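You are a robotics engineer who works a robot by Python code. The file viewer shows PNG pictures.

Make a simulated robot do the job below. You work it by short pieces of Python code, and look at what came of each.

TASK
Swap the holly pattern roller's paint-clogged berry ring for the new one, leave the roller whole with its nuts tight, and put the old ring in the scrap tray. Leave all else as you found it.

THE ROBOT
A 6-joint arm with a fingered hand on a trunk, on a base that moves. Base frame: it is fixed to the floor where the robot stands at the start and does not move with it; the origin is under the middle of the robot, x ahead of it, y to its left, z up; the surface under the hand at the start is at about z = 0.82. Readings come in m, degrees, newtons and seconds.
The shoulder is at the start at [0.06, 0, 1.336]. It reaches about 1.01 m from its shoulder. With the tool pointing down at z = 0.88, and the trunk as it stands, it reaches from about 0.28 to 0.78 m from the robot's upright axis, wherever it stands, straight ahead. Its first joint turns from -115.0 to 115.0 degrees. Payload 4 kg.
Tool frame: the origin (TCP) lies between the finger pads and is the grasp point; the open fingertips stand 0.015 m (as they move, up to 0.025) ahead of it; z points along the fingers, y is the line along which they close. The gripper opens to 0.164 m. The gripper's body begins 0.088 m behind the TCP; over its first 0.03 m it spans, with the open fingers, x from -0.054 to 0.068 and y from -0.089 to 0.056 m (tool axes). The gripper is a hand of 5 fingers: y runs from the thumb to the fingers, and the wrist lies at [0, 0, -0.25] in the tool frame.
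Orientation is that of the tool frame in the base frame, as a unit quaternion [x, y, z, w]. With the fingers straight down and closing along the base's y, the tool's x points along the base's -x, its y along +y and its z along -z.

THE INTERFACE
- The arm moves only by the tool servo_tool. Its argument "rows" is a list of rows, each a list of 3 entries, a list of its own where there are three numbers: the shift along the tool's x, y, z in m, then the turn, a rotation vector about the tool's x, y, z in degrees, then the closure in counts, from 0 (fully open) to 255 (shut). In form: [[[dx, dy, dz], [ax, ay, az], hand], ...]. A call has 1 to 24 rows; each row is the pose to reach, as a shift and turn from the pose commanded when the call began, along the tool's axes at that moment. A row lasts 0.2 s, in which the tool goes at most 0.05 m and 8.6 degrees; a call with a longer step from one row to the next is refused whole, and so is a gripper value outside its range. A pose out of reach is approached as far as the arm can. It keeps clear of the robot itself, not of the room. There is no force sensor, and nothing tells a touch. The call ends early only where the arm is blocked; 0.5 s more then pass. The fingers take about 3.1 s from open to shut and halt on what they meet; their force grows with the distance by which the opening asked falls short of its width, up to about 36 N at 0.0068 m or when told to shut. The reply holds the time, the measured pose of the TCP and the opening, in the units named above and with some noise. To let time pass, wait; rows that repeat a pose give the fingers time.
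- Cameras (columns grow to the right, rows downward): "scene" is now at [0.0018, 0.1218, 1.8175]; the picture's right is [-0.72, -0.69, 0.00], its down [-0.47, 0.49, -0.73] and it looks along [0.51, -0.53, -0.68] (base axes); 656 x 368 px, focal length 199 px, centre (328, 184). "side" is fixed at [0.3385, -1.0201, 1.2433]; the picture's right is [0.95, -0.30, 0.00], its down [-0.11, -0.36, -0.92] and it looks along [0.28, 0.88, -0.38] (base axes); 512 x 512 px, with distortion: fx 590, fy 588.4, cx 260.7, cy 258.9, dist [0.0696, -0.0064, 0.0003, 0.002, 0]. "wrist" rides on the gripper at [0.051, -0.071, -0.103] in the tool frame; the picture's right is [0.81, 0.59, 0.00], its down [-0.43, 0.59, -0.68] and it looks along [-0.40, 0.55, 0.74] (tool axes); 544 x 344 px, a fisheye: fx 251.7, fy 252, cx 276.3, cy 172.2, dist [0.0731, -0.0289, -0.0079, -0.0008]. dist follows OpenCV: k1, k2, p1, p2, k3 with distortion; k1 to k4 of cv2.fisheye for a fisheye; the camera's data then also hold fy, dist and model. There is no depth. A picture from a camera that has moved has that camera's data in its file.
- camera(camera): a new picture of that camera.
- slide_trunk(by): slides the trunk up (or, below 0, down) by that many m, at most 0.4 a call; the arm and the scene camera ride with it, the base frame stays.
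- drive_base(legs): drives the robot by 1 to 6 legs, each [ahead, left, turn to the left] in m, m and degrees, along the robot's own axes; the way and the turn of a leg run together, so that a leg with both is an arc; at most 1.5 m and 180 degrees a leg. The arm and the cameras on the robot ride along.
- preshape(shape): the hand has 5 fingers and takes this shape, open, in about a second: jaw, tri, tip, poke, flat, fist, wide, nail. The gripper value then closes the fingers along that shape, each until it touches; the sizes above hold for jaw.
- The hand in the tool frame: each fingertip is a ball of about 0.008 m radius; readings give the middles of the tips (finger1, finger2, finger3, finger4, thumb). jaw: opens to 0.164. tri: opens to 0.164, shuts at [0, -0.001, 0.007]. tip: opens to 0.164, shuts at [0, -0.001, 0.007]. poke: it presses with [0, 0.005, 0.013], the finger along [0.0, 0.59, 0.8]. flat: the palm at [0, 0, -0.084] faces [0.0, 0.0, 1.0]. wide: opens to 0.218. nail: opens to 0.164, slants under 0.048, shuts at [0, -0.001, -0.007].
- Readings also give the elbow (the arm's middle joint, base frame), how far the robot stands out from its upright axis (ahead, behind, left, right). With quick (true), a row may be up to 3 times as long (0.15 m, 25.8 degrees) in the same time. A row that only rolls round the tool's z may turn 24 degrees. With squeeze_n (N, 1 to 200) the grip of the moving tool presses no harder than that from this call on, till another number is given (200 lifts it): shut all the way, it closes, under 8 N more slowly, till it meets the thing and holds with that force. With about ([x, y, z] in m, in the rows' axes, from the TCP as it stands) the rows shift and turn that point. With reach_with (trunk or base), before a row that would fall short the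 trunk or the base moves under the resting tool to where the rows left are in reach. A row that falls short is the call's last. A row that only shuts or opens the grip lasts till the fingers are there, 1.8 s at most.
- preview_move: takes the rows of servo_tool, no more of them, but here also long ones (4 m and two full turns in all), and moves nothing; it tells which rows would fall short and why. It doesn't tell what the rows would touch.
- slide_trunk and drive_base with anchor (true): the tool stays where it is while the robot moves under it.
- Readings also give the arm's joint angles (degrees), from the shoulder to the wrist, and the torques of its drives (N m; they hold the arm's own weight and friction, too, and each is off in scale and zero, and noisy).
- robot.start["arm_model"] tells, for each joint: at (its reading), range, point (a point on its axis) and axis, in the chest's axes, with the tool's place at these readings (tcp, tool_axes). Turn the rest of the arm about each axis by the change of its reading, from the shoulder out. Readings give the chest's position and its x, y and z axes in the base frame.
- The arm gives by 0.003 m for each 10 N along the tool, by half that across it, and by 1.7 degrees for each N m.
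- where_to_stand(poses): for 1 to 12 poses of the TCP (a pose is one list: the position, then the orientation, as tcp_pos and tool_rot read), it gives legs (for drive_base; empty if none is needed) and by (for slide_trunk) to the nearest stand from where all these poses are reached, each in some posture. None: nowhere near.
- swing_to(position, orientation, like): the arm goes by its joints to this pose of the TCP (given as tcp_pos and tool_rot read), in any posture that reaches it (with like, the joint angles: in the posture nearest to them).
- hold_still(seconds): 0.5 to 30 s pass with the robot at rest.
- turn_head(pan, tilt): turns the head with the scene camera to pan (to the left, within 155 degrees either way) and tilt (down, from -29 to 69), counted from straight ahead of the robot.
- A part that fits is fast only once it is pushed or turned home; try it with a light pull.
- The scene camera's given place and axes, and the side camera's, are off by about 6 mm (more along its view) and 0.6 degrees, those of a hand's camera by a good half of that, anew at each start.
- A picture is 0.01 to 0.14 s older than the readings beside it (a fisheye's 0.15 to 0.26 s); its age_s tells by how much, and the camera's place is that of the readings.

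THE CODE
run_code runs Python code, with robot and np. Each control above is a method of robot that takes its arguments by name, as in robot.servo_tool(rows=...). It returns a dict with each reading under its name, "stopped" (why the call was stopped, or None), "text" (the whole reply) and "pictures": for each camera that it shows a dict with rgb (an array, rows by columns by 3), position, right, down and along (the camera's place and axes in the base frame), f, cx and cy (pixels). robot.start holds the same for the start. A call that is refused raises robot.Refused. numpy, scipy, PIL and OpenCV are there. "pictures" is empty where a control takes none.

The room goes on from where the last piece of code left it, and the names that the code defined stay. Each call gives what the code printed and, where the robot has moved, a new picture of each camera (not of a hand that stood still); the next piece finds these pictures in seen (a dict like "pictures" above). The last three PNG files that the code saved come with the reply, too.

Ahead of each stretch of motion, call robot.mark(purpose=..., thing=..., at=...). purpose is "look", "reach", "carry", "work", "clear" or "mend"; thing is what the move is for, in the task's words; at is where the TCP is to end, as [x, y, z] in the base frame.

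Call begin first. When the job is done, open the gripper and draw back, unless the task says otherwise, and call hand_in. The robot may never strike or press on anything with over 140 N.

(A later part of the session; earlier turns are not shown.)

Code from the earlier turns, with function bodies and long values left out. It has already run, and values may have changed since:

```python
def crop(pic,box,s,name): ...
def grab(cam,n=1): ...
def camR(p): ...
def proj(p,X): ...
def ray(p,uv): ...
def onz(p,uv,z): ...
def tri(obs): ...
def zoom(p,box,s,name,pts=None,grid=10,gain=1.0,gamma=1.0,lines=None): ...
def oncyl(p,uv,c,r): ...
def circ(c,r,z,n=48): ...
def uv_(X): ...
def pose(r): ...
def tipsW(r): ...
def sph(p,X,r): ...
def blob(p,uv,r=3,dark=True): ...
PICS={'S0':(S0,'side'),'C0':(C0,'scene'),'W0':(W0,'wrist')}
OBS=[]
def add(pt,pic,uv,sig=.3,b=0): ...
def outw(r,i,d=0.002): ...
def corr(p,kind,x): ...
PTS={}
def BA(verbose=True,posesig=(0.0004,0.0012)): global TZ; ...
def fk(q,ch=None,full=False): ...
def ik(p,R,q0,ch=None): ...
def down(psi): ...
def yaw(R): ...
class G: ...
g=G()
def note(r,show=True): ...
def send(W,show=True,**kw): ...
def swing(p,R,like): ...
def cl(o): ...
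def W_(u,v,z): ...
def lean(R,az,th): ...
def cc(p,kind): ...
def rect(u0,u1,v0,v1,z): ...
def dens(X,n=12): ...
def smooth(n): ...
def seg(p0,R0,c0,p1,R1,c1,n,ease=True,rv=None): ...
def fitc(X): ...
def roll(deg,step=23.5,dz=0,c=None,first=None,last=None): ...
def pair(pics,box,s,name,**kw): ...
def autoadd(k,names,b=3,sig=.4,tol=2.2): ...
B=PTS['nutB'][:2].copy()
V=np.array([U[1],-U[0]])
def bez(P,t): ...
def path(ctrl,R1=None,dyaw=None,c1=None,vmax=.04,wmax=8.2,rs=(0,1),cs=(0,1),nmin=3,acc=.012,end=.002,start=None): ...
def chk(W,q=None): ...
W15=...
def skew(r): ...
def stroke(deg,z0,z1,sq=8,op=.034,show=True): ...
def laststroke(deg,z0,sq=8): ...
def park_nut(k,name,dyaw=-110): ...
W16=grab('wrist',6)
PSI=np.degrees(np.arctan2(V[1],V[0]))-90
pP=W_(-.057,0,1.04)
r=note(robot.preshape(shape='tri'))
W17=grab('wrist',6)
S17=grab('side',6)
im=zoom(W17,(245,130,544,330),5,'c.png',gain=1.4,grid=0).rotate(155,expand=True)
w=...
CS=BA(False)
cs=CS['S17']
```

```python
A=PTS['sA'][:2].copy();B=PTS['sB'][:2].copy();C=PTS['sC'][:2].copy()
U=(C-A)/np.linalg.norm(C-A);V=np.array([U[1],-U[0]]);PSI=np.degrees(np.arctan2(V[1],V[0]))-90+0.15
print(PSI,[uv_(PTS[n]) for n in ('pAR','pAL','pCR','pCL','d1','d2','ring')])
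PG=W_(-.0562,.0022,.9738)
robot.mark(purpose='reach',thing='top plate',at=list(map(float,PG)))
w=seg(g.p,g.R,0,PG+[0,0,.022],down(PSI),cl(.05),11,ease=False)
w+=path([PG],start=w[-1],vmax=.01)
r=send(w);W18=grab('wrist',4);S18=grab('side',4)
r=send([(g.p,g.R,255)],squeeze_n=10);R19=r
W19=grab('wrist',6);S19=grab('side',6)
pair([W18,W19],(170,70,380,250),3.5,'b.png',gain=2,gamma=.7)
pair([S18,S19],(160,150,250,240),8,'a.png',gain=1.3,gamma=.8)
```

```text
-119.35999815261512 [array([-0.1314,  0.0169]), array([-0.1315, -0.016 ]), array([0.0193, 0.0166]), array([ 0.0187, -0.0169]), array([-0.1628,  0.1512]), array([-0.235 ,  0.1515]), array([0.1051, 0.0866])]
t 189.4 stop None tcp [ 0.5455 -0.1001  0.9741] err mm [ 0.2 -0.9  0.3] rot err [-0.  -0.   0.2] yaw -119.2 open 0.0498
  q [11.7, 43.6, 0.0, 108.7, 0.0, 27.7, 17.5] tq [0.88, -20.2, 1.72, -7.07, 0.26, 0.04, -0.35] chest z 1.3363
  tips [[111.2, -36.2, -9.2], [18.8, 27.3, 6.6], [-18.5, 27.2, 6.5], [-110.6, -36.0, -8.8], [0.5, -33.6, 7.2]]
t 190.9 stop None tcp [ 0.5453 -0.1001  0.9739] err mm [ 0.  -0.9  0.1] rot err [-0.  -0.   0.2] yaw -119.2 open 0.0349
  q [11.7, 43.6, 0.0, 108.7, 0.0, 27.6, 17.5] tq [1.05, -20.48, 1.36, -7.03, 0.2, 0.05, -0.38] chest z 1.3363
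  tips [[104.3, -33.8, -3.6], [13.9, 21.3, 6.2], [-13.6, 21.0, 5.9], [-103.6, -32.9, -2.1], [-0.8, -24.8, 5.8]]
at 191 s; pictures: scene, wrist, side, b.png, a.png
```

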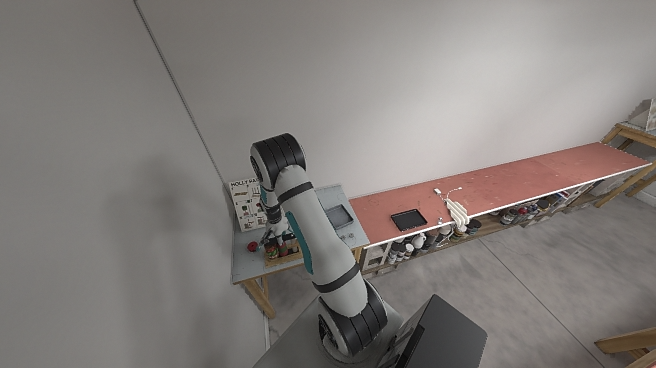

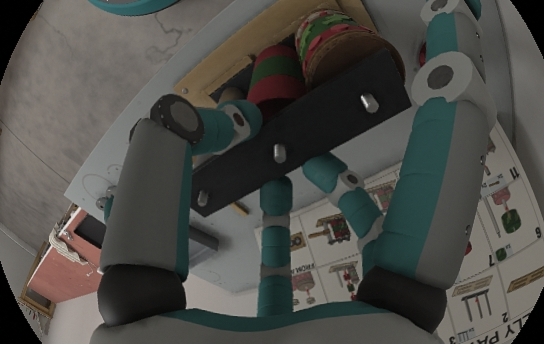

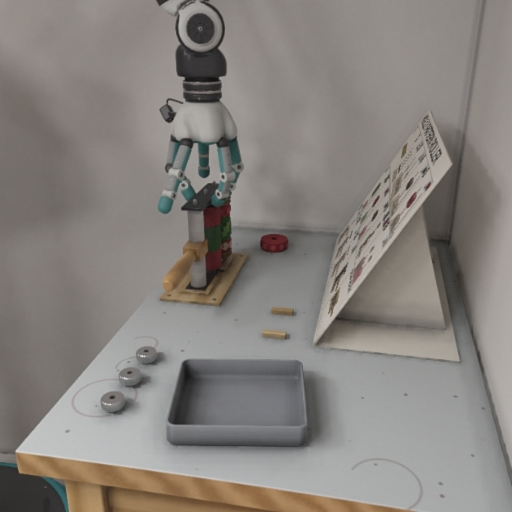

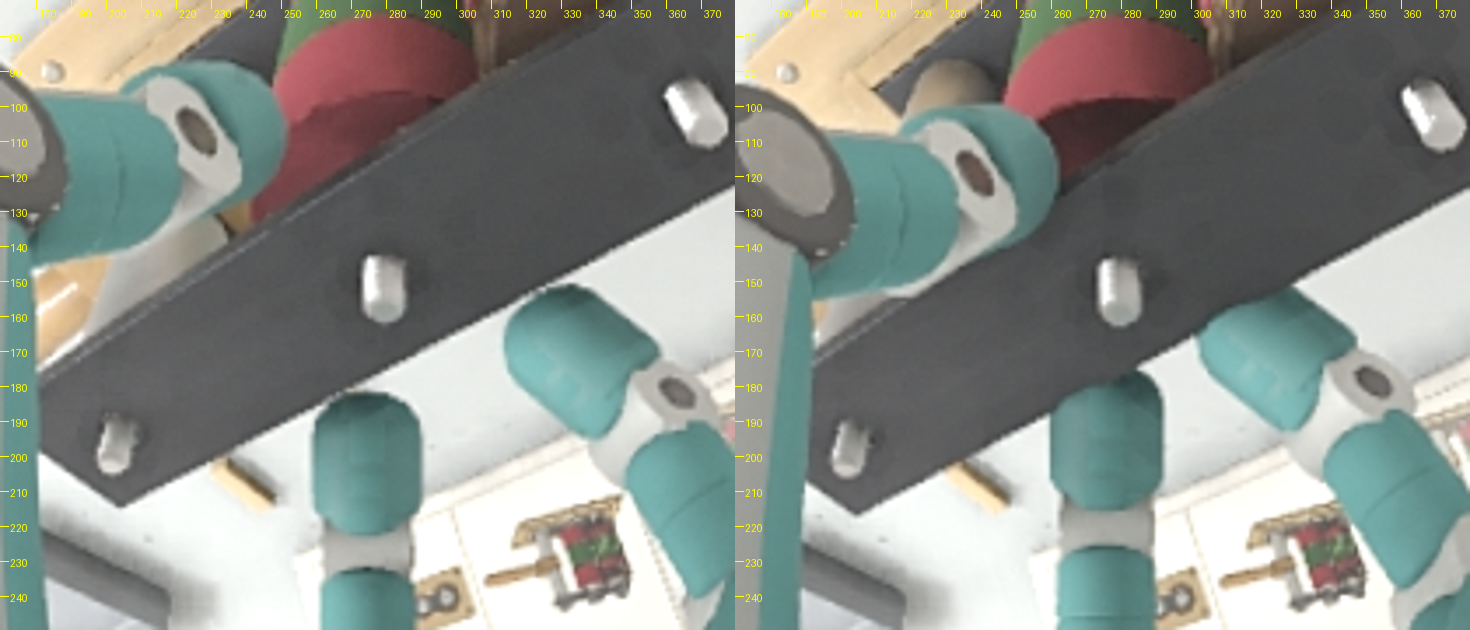

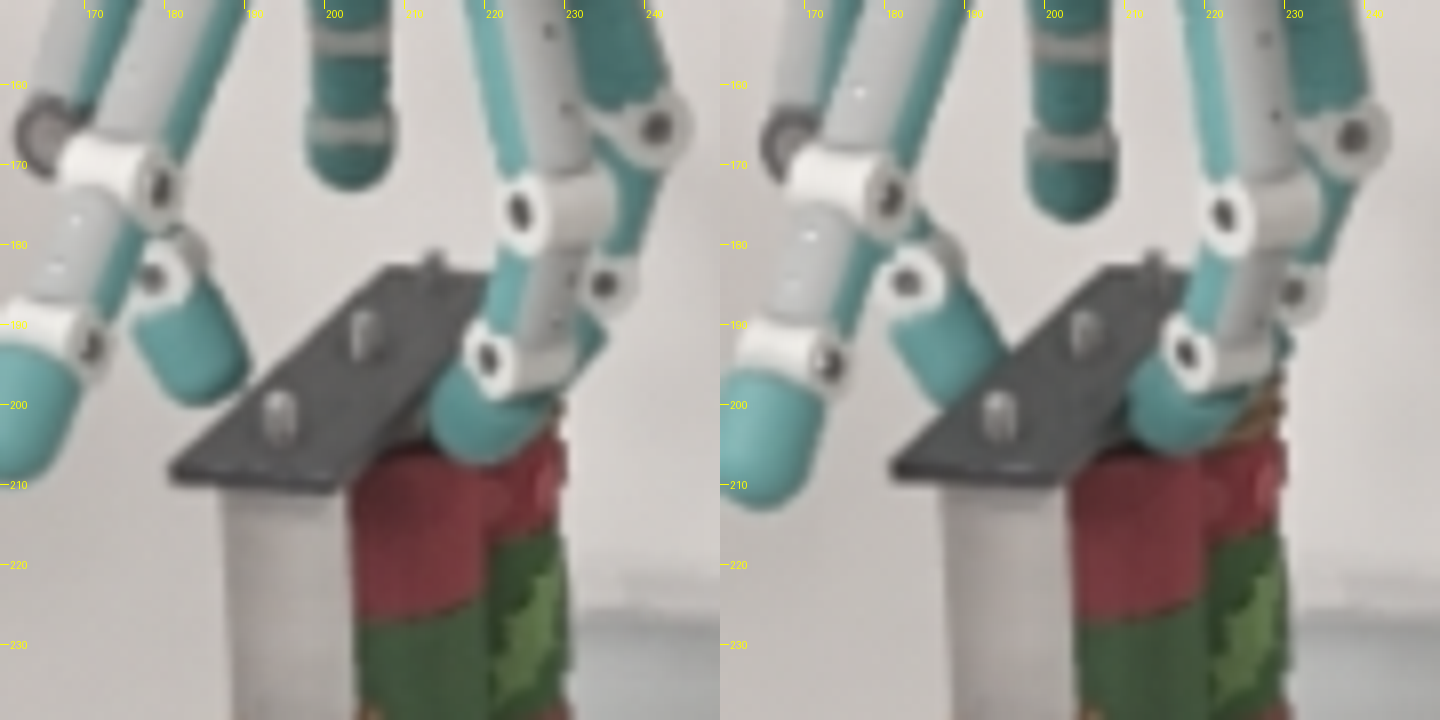

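```python
REST=W_(-.199,.1513+.0022,.8365)
robot.mark(purpose='carry',thing='top plate',at=list(map(float,REST)))
p0=g.p.copy()
r=send([(p0+[0,0,z],g.R,255) for z in (.0015,.004,.007,.011,.016,.022,.026,.027)]);R20=r
W20=grab('wrist',6);S20=grab('side',6)
pair([W19,W20],(170,40,420,250),3,'b.png',gain=2,gamma=.7)
pair([S19,S20],(160,150,250,300),7,'a.png',gain=1.3,gamma=.8)
```

```text
t 193.0 stop None tcp [ 0.5454 -0.0989  1.0004] err mm [ 0.1  0.3 -0.4] rot err [-0.1 -0.1  0.2] yaw -119.2 open 0.0341
  q [11.7, 39.9, 0.0, 109.8, 0.0, 30.2, 17.5] tq [0.88, -19.79, 1.81, -8.32, 0.23, 0.18, -0.32] chest z 1.3363
  tips [[95.8, -31.2, 2.8], [12.3, 19.3, 5.1], [-13.0, 18.9, 6.1], [-99.5, -31.9, -0.5], [-0.1, -23.1, 6.4]]
at 193 s; pictures: scene, wrist, side, b.png, a.png
```

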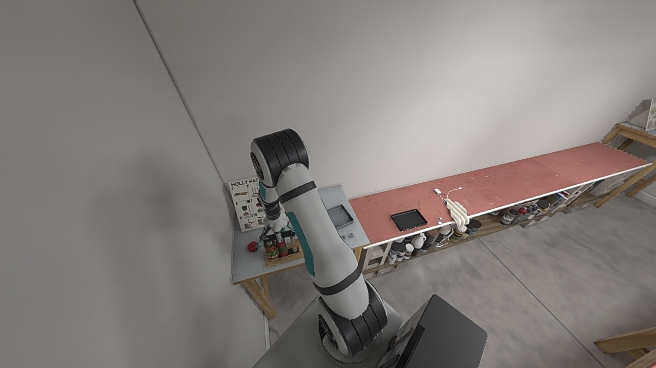

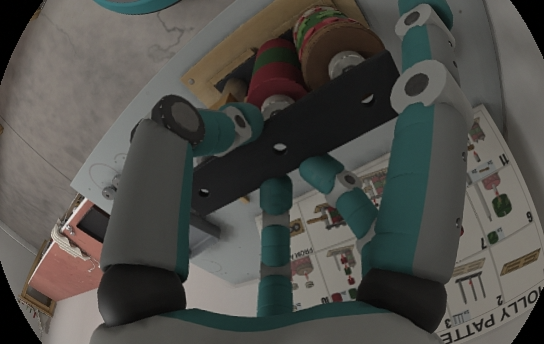

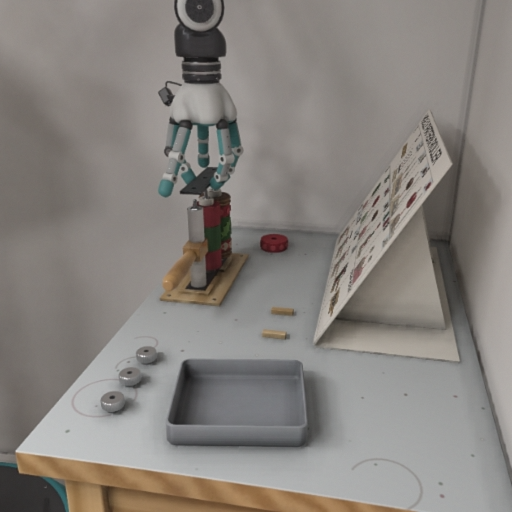

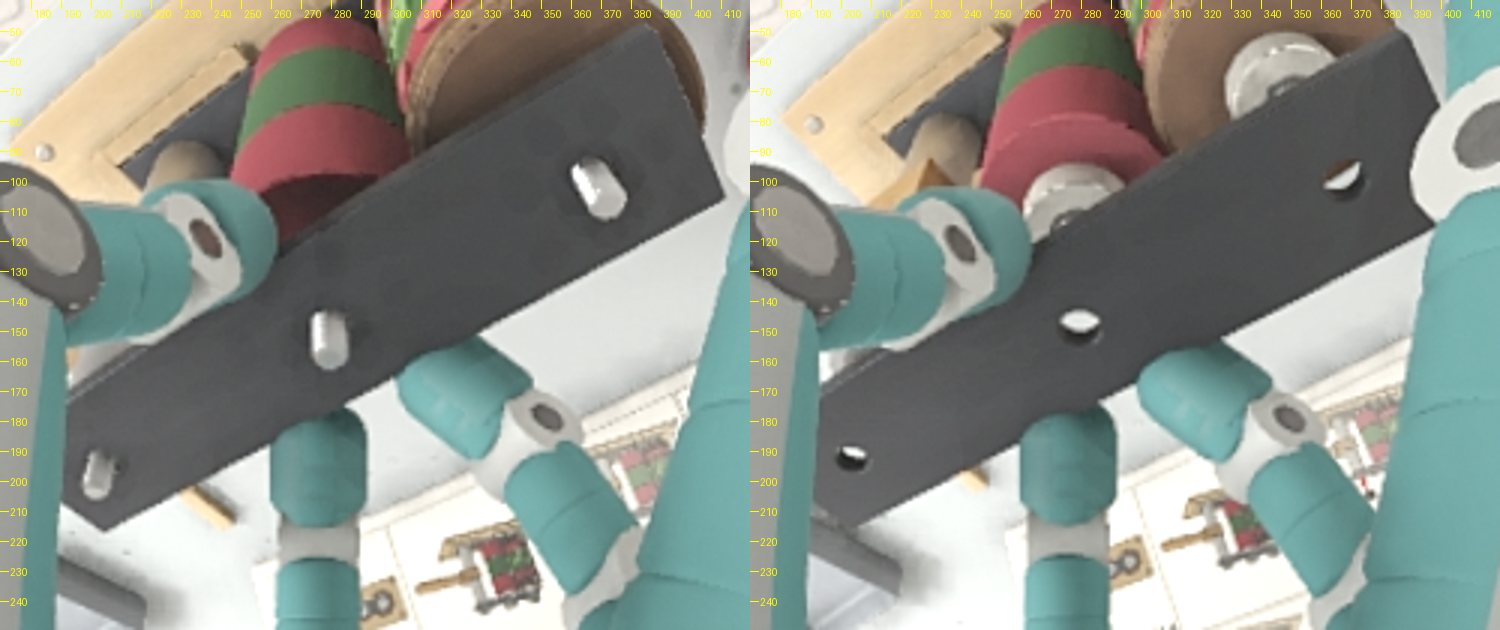

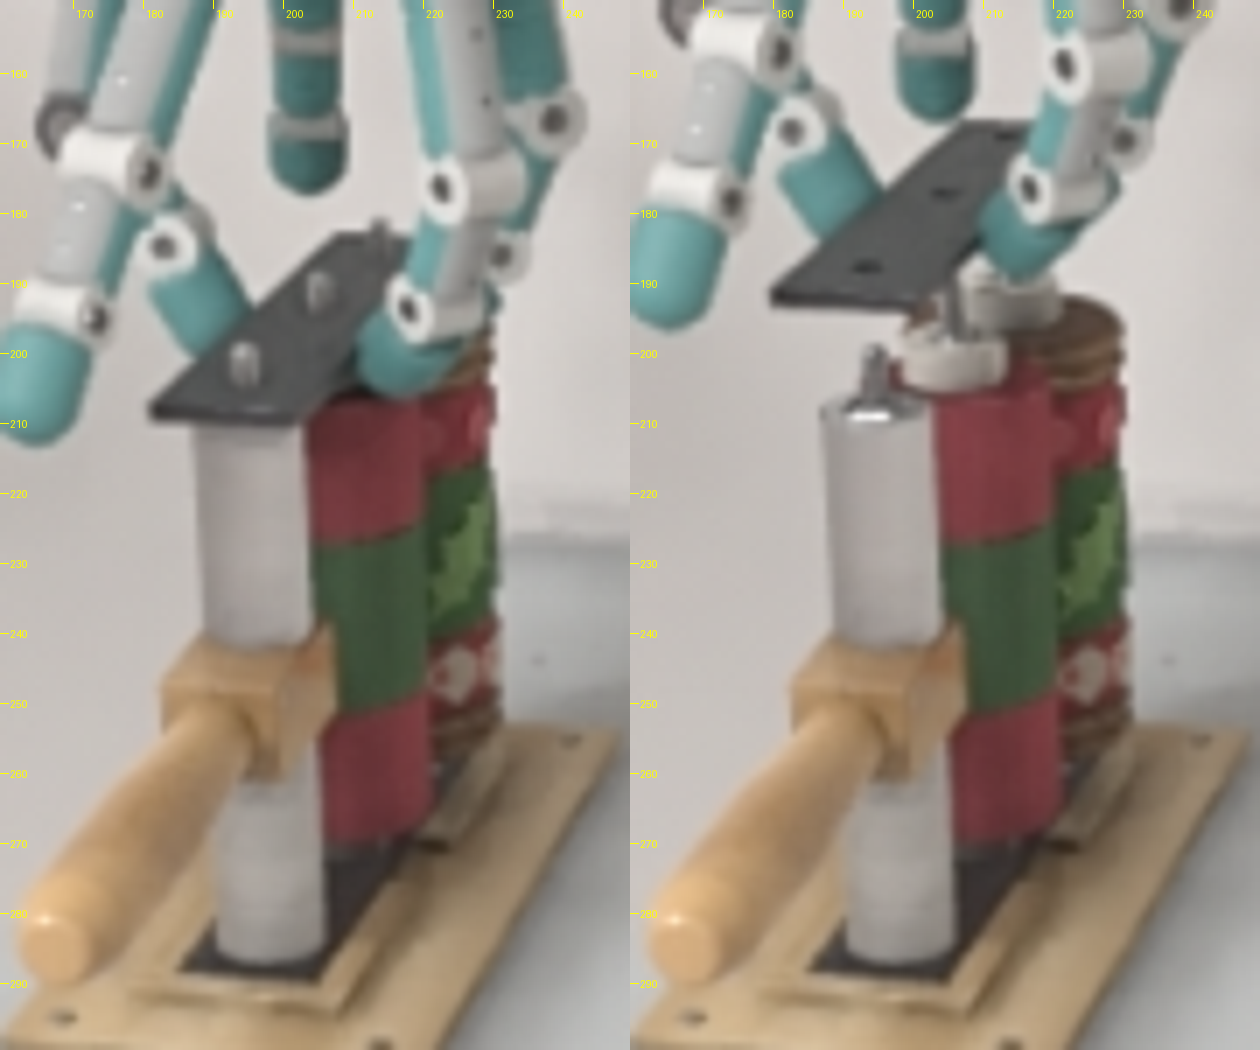

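```python
w=path([g.p+[0,0,.04],W_(-.12,.15,1.05),REST+[0,0,.17],REST+[0,0,.06],REST+[0,0,.003]],vmax=.035)
w+=[(REST+[0,0,.001],g.R,255),(REST,g.R,255)]
print([np.round(np.r_[uv_(x[0]),x[0][2]],3).tolist() for x in w]);chk(w)
r=send(w);R21=r
W21=grab('wrist',6);S21=grab('side',6)
zoom(W21,(120,20,440,280),3.5,'b.png',gain=1.5,gamma=.8)
zoom(S21,(200,220,360,380),7,'a.png',gain=1.3,gamma=.8)
```

```text
[[-0.057, 0.004, 1.008], [-0.063, 0.017, 1.019], [-0.078, 0.041, 1.027], [-0.097, 0.069, 1.028], [-0.118, 0.095, 1.022], [-0.14, 0.117, 1.009], [-0.16, 0.134, 0.989], [-0.177, 0.145, 0.961], [-0.189, 0.151, 0.93], [-0.196, 0.153, 0.899], [-0.198, 0.153, 0.874], [-0.199, 0.153, 0.856], [-0.199, 0.153, 0.844], [-0.199, 0.153, 0.84], [-0.199, 0.153, 0.838], [-0.199, 0.153, 0.836]]
rows 16 q min [12. 39.  0. 68.  0. 31.  1.] max [ 29.  75.   0. 110.   0.  42.  17.] end [29. 75.  0. 68.  0. 36.  1.]
t 197.0 stop None tcp [ 0.6066 -0.2979  0.8368] err mm [-0.   0.1  0.3] rot err [-0.  -0.   0.1] yaw -119.2 open 0.034
  q [28.7, 74.7, 0.0, 69.1, 0.1, 36.2, 0.5] tq [-0.24, -25.05, 1.68, -8.72, 0.31, 0.2, -0.31] chest z 1.336
  tips [[95.8, -31.2, 2.8], [12.4, 19.6, 6.3], [-14.7, 19.1, 5.0], [-99.5, -31.9, -0.5], [-0.1, -23.1, 6.4]]
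at 197 s; pictures: scene, wrist, side, b.png, a.png
```

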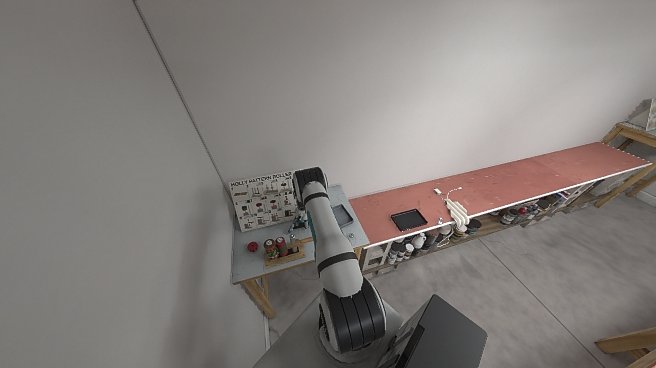

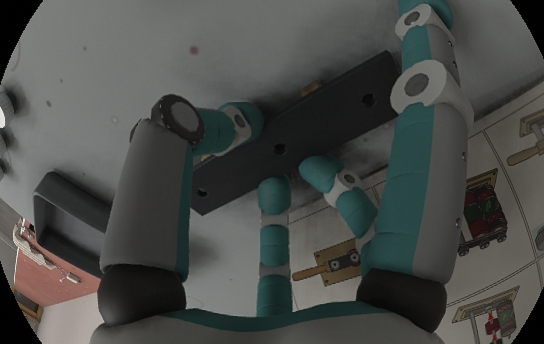

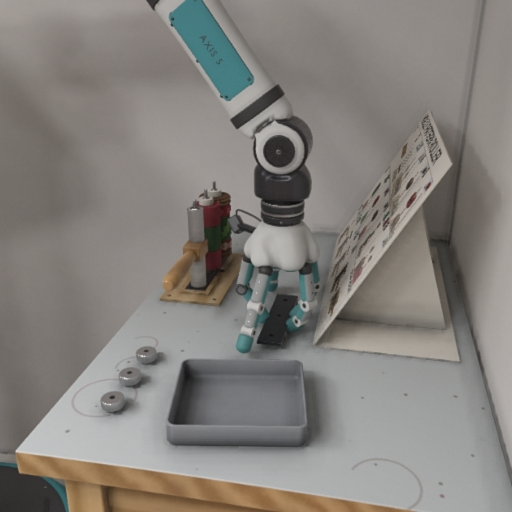

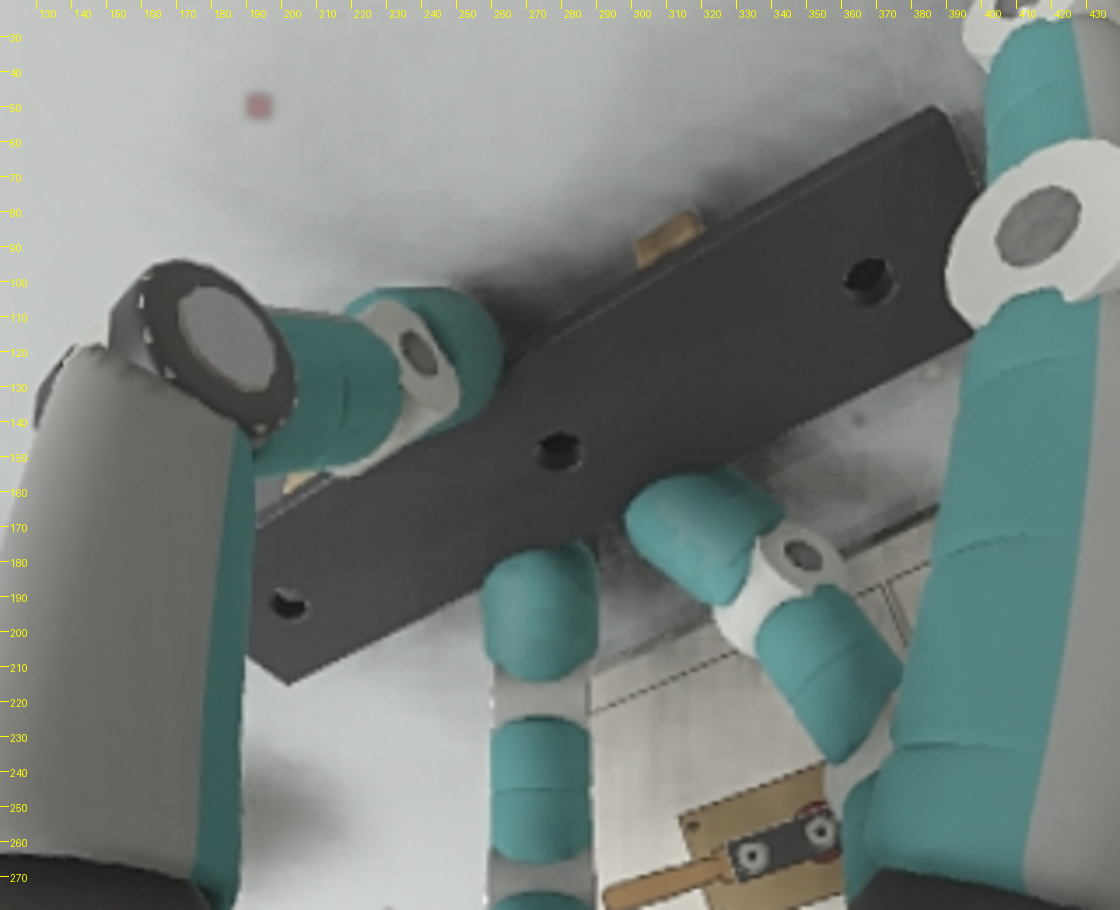

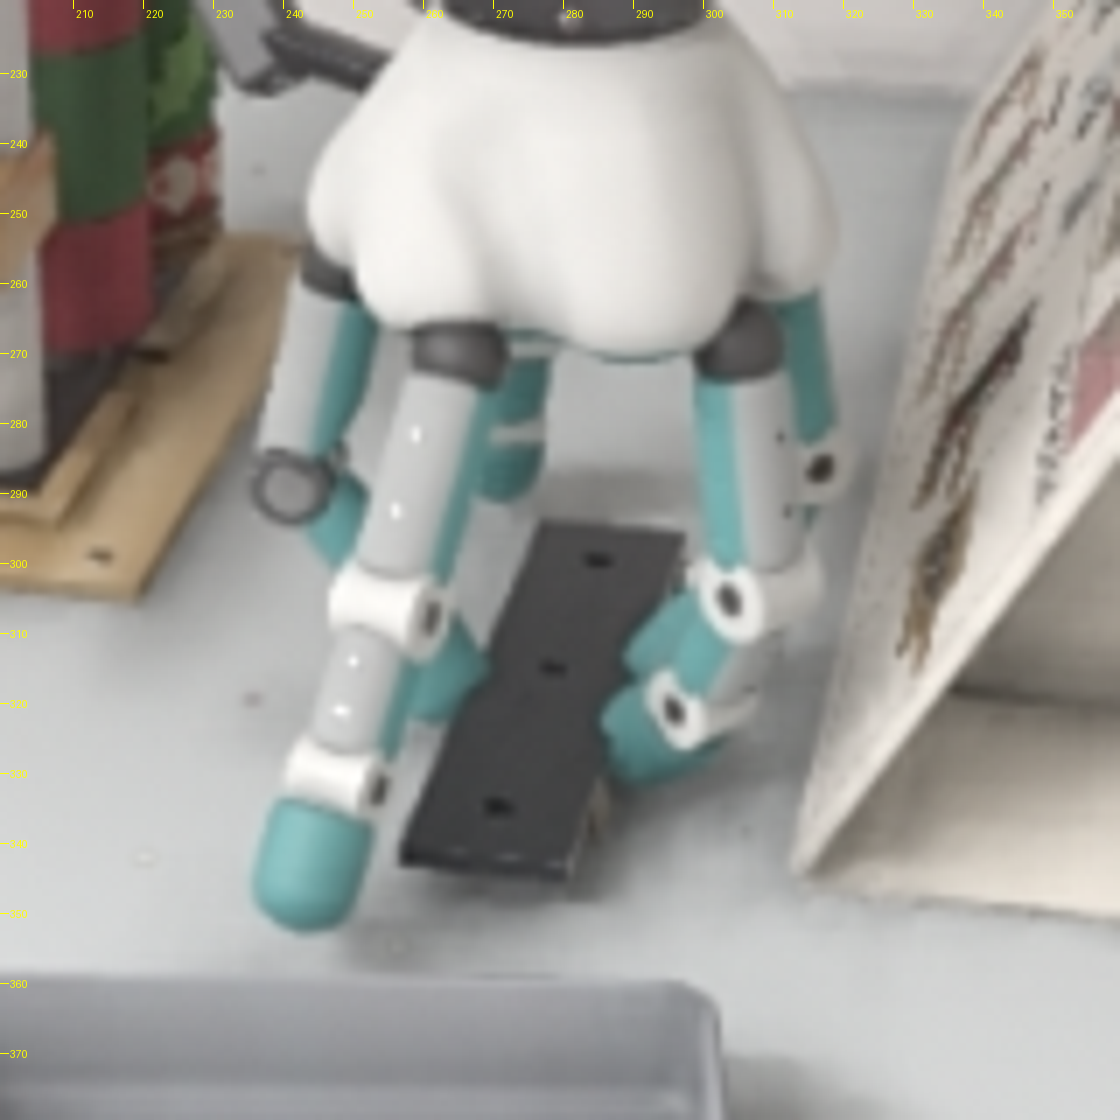

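```python
robot.mark(purpose='clear',thing='top plate',at=list(map(float,g.p+[0,0,.04])))
r=send([(g.p,g.R,cl(.05))]);R22=r
W22=grab('wrist',6);S22=grab('side',6)
def Ra(al): return down(PSI-0.15-al)
robot.mark(purpose='reach',thing='rings above the clogged one',at=list(map(float,W_(0,0,.915))))
w=path([g.p+[0,0,.12],g.p+[0,0,.24],W_(-.03,.03,1.07),W_(0,0,1.015)],R1=Ra(6),rs=(.2,.9),c1=cl(.068),cs=(.15,.8))
print([np.round(np.r_[uv_(x[0]),x[0][2]],3).tolist() for x in w]);chk(w)
r=send(w);R23=r
W23=grab('wrist',8);S23=grab('side',8)
zoom(W23,(170,20,400,220),6,'b.png',gain=1.6,gamma=.8)
zoom(S23,(160,160,310,360),6,'a.png',gain=1.3,gamma=.8)
```

```text
t 198.7 stop None tcp [ 0.606  -0.2969  0.8356] err mm [-0.6  1.1 -0.9] rot err [-0.  -0.   0.2] yaw -119.2 open 0.0487
  q [28.6, 74.8, 0.0, 69.1, 0.1, 36.1, 0.6] tq [1.0, -26.17, 1.69, -9.02, 0.2, 0.07, -0.33] chest z 1.336
  tips [[105.8, -34.9, -6.3], [19.3, 26.2, 6.7], [-18.5, 25.7, 6.3], [-109.2, -35.2, -7.3], [0.6, -33.1, 6.6]]
[[-0.199, 0.153, 0.844], [-0.199, 0.153, 0.862], [-0.198, 0.153, 0.892], [-0.194, 0.15, 0.929], [-0.186, 0.144, 0.965], [-0.17, 0.132, 0.998], [-0.148, 0.116, 1.023], [-0.12, 0.095, 1.04], [-0.091, 0.073, 1.047], [-0.062, 0.05, 1.047], [-0.038, 0.032, 1.042], [-0.02, 0.018, 1.034], [-0.008, 0.008, 1.026], [-0.002, 0.002, 1.018], [0.0, 0.0, 1.015]]
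rows 15 q min [ 5. 38.  0. 70.  0. 33.  1.] max [ 29.  74.   0. 107.   0.  42.  30.] end [  5.  40.   0. 107.   0.  33.  30.]
t 202.7 stop None tcp [ 0.5715 -0.0488  1.0149] err mm [ 0.4  0.4 -0.1] rot err [-0.1  0.1  0. ] yaw -125.5 open 0.0674
  q [5.6, 39.9, 0.0, 106.6, 0.0, 33.5, 30.0] tq [1.23, -20.93, 1.81, -8.18, 0.21, -0.05, -0.32] chest z 1.3362
  tips [[111.1, -36.1, -8.7], [25.4, 33.2, 7.4], [-24.4, 33.8, 6.3], [-109.1, -34.4, -8.2], [0.4, -42.2, 5.6]]
at 203 s; pictures: scene, wrist, side, b.png, a.png
```

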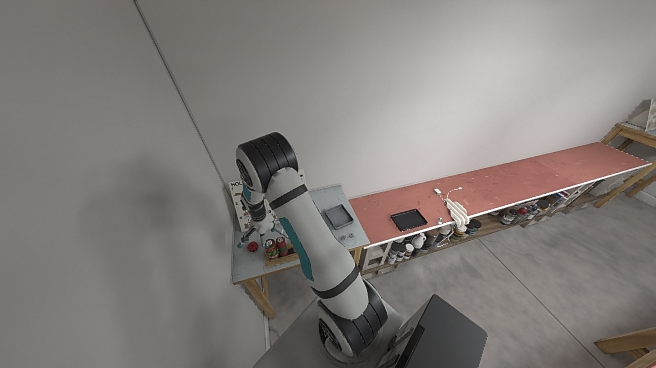

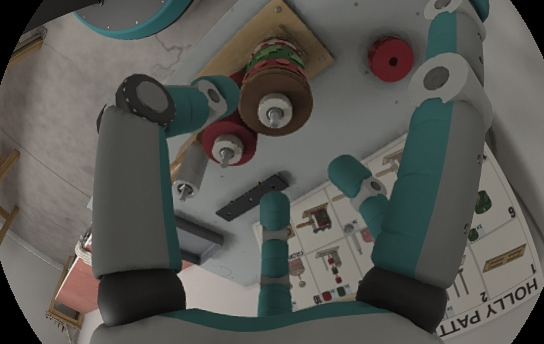

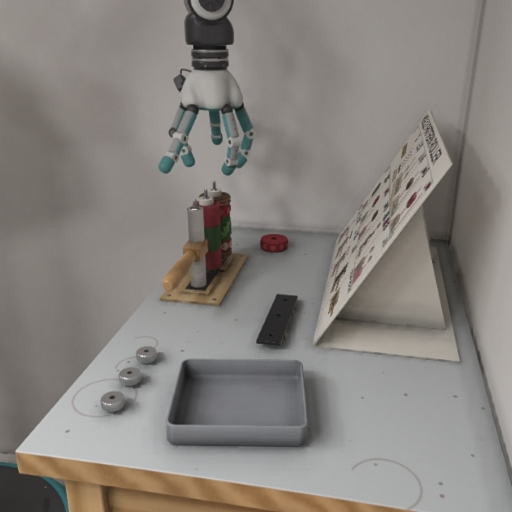

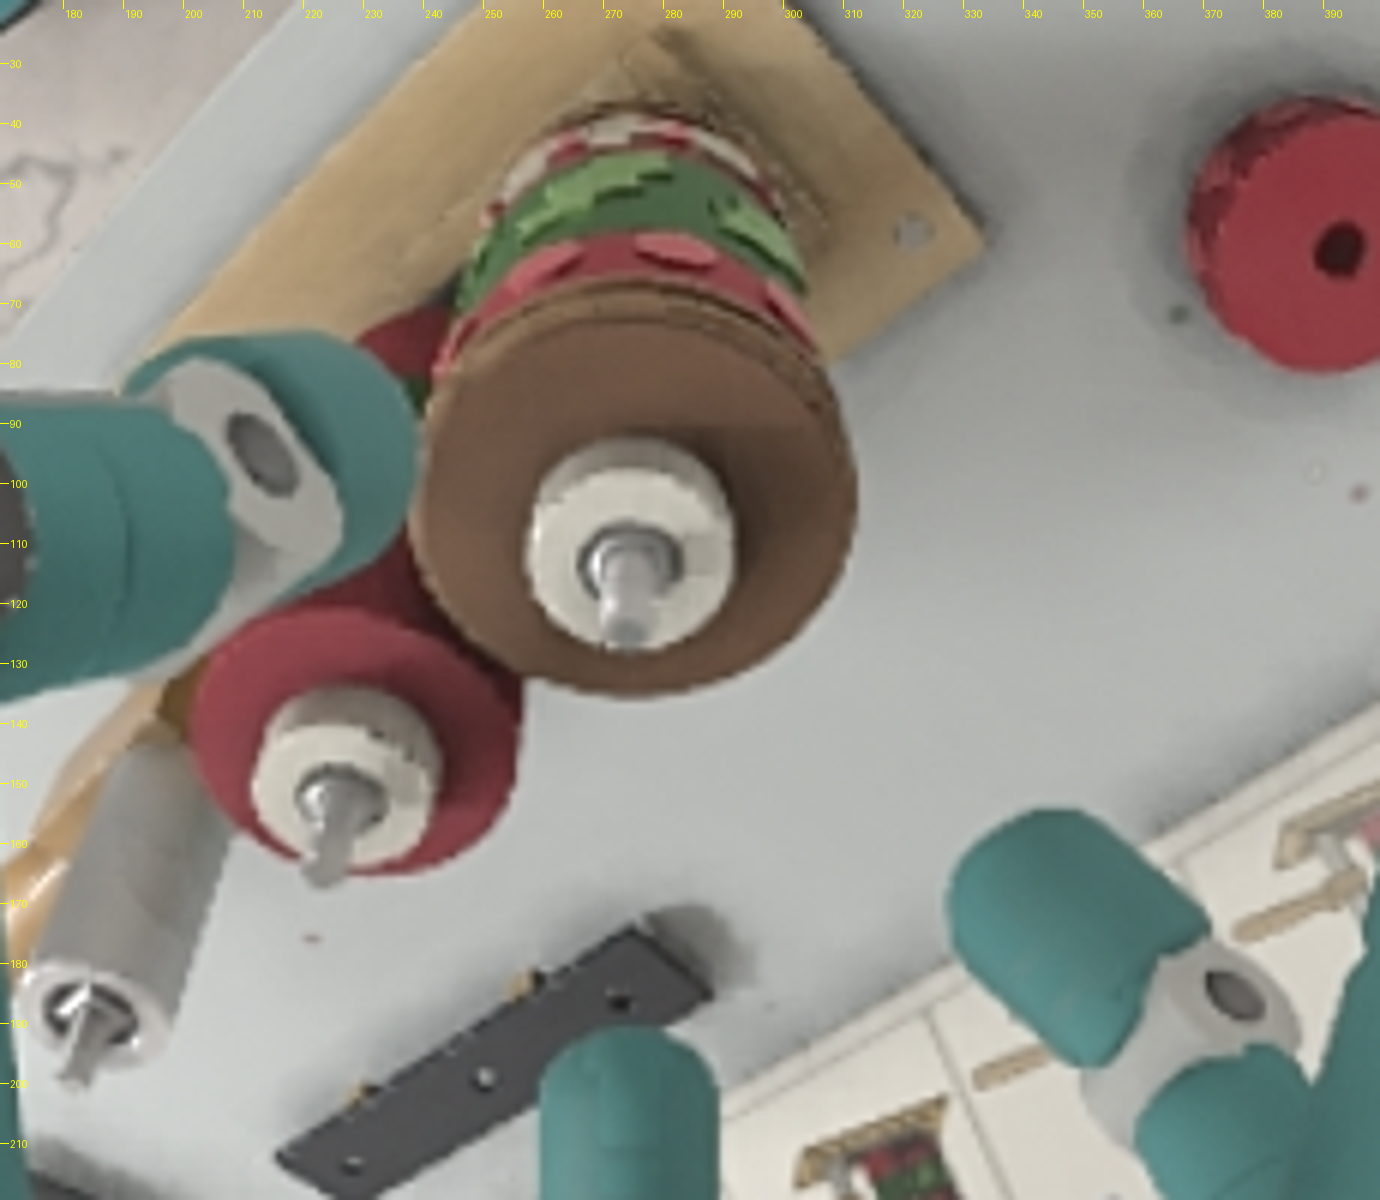

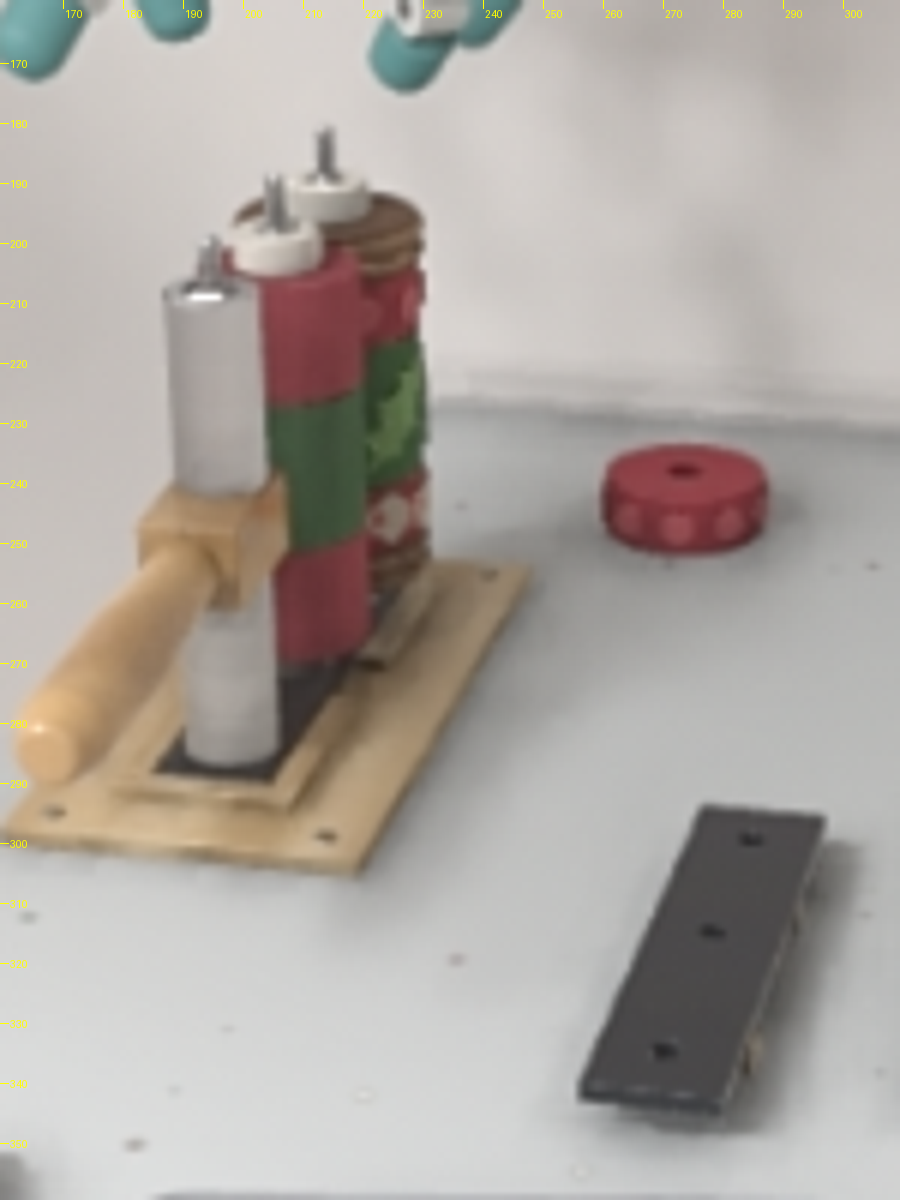

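```python
PICS['W23']=(W23,'wrist');PICS['S23']=(S23,'side')
add('scrFR','W23',(321.7,57.8),.4);add('ring','W23',(392.8,61),.4,5);add('t_red','W23',(221.5,175.8),.4,3)
CS=BA(False);cw=CS['W23'];cs=CS['S23']
for n,w,s in [('sC',(273.8,124.3),(213.7,180.9)),('sB',(223.3,164.8),(205,188.7)),('sA',(181.8,198.8),(194.3,198.9))]:
    X,e=tri([(cw,w),(cs,s)]);print(n,X,uv_(X),e)
M=[circ(C,.012,.9625),circ(C,.012,.9525),circ(C,.006,.9625),circ(C,.026,.9525),circ(C,.026,.939),circ(C,.026,.917),circ(C,.026,.875),circ(C,.026,.853),circ(B,.0225,.9525),circ(PTS['ring'],.0255,.8405),circ(PTS['ring'],.0255,.819),circ(PTS['ring'],.0055,.8405)]
zoom(W23,(190,25,420,180),6,'b.png',gain=1.6,gamma=.8,lines=[proj(cw,m) for m in M])
zoom(S23,(185,172,295,275),12,'a.png',gain=1.5,gamma=.8,lines=[proj(cs,m) for m in M])
```

```text
big t_s4 S0 [0.3583 0.8265]
cost 43.650075634536016 316 TZ 0.819339126070177 0.0007005097404596971
side [ 8.1733 -0.057  -1.1366] [ 0.0727 -0.2492 -0.1743] sd [1.8 1.3 1.9]
scene [-0.6098 -5.3807  1.7917] [-0.0501  0.1385 -0.0473] sd [4.5 5.  5.5]
wrist [ 1.1711 -0.3591  0.4021] [ 0.1339 -0.0257 -0.0515] sd [0.6 0.6 0.6]
sC [ 0.5704 -0.0491  0.9767] [-0.0002 -0.0006] [array([0.7, 0.4]), array([-0.3,  0.1])]
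sB [ 0.5453 -0.0937  0.977 ] [-0.0514 -0.0005] [array([0.3, 0.1]), array([-0.1,  0. ])]
sA [ 0.5166 -0.1449  0.9768] [-0.1101 -0.0003] [array([0.3, 0.1]), array([-0.2,  0. ])]
at 203 s; pictures: b.png, a.png
```

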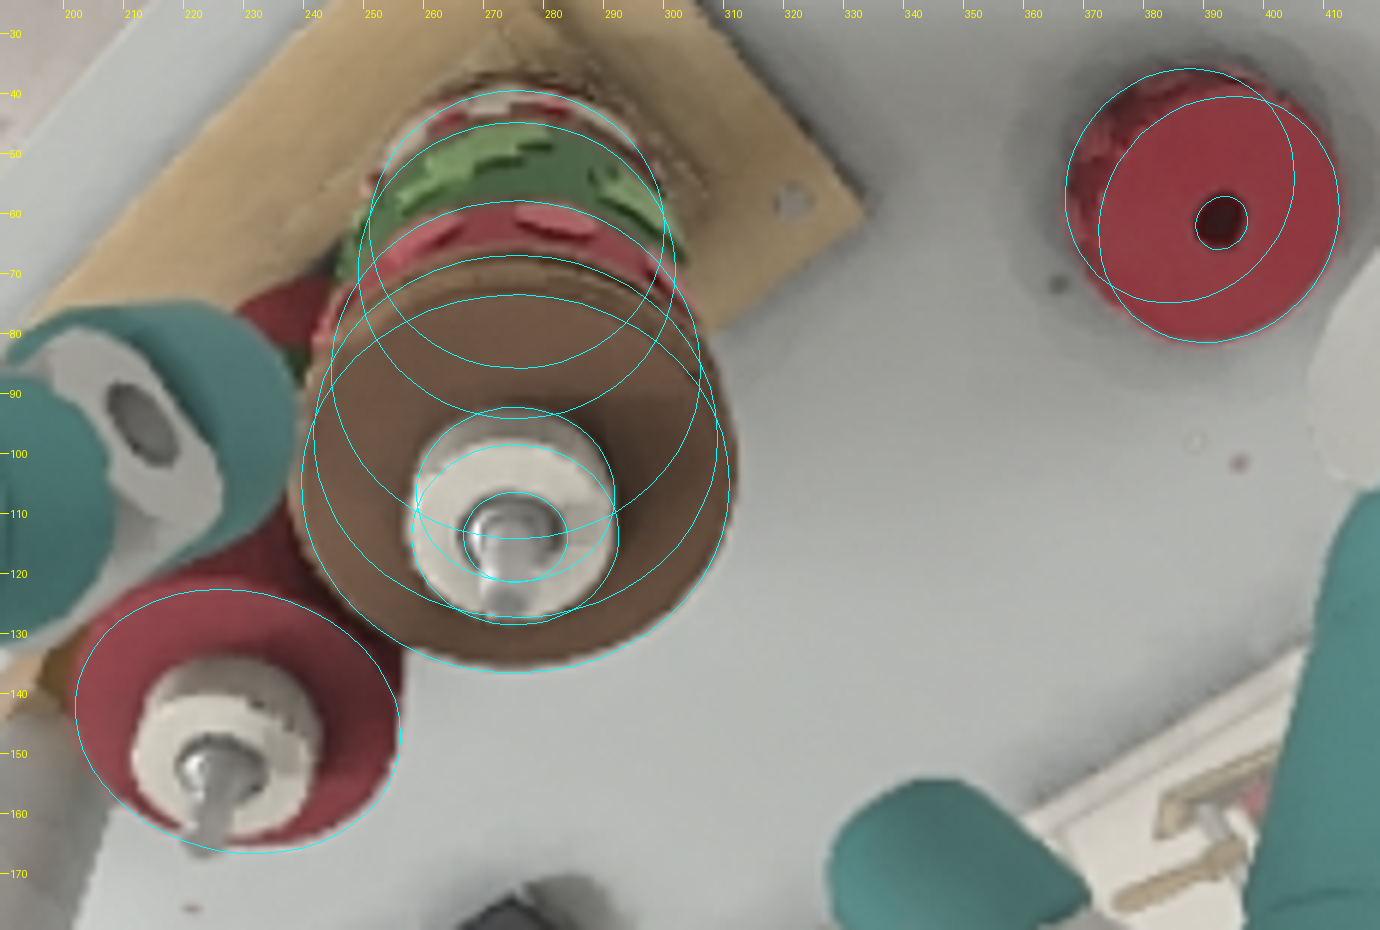

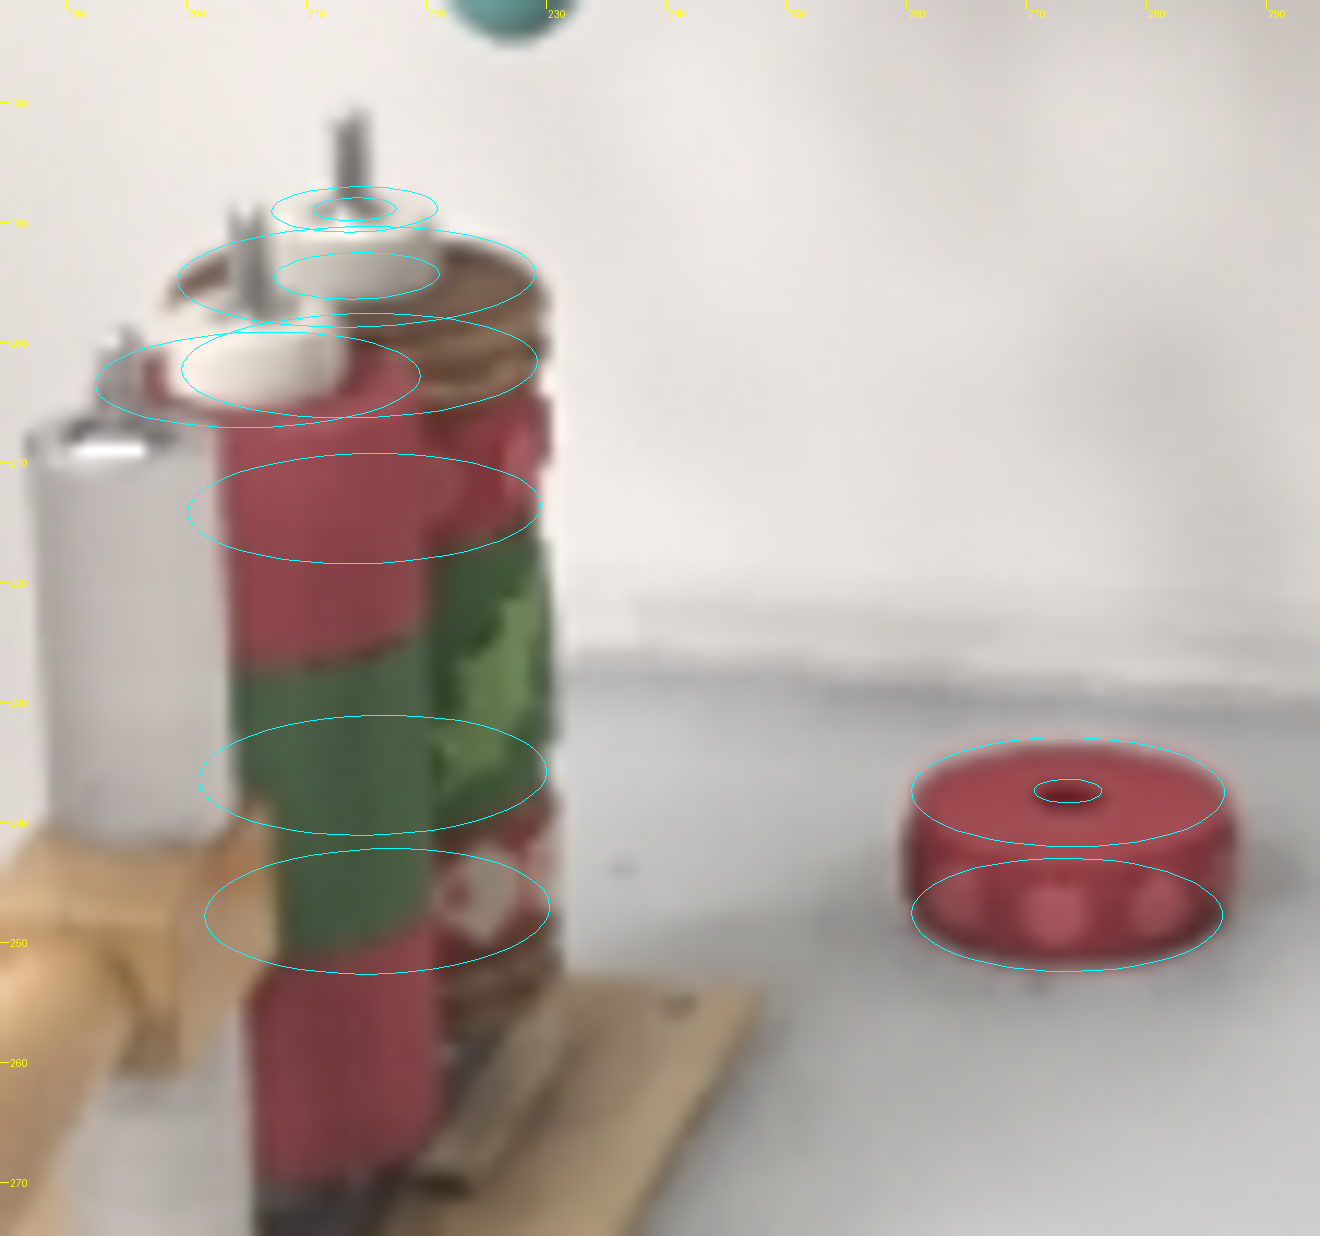

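```python
PS=W_(0,-.0005,.9145)
r=send(path([PS+[0,0,.04],PS],vmax=.018,acc=.007));R24=r
W24=grab('wrist',4);S24=grab('side',4)
ok=abs(r['tcp_pos'][2]-PS[2])<.002
if ok:
    r=send([(g.p,g.R,255)],squeeze_n=12);R25=r
    W25=grab('wrist',6);S25=grab('side',6)
    pair([W24,W25],(130,60,420,330),2.6,'b.png',gain=1.7,gamma=.7)
    pair([S24,S25],(150,140,270,290),6,'a.png',gain=1.3,gamma=.8)
```

```text
t 204.8 stop None tcp [ 0.5713 -0.0496  0.9143] err mm [ 0.7 -0.6 -0.2] rot err [-0.1  0.1  0. ] yaw -125.5 open 0.0674
  q [5.6, 53.3, 0.0, 101.7, 0.0, 25.0, 30.0] tq [0.41, -22.35, 1.51, -7.11, 0.2, -0.01, -0.3] chest z 1.3362
  tips [[111.1, -36.1, -8.7], [25.4, 33.2, 7.4], [-24.4, 33.8, 6.3], [-109.1, -34.4, -8.2], [0.4, -42.2, 5.6]]
t 206.5 stop None tcp [ 0.5713 -0.0496  0.9143] err mm [ 0.7 -0.6 -0.2] rot err [-0.1  0.1  0. ] yaw -125.5 open 0.0507
  q [5.6, 53.3, 0.0, 101.8, 0.0, 24.9, 29.9] tq [0.91, -21.66, 1.33, -7.57, 0.22, 0.15, -0.49] chest z 1.3362
  tips [[100.5, -33.1, -1.1], [20.4, 26.4, 6.9], [-18.7, 26.8, 5.3], [-100.9, -33.3, -1.2], [-0.4, -32.6, 6.2]]
at 207 s; pictures: scene, wrist, side, b.png, a.png
```

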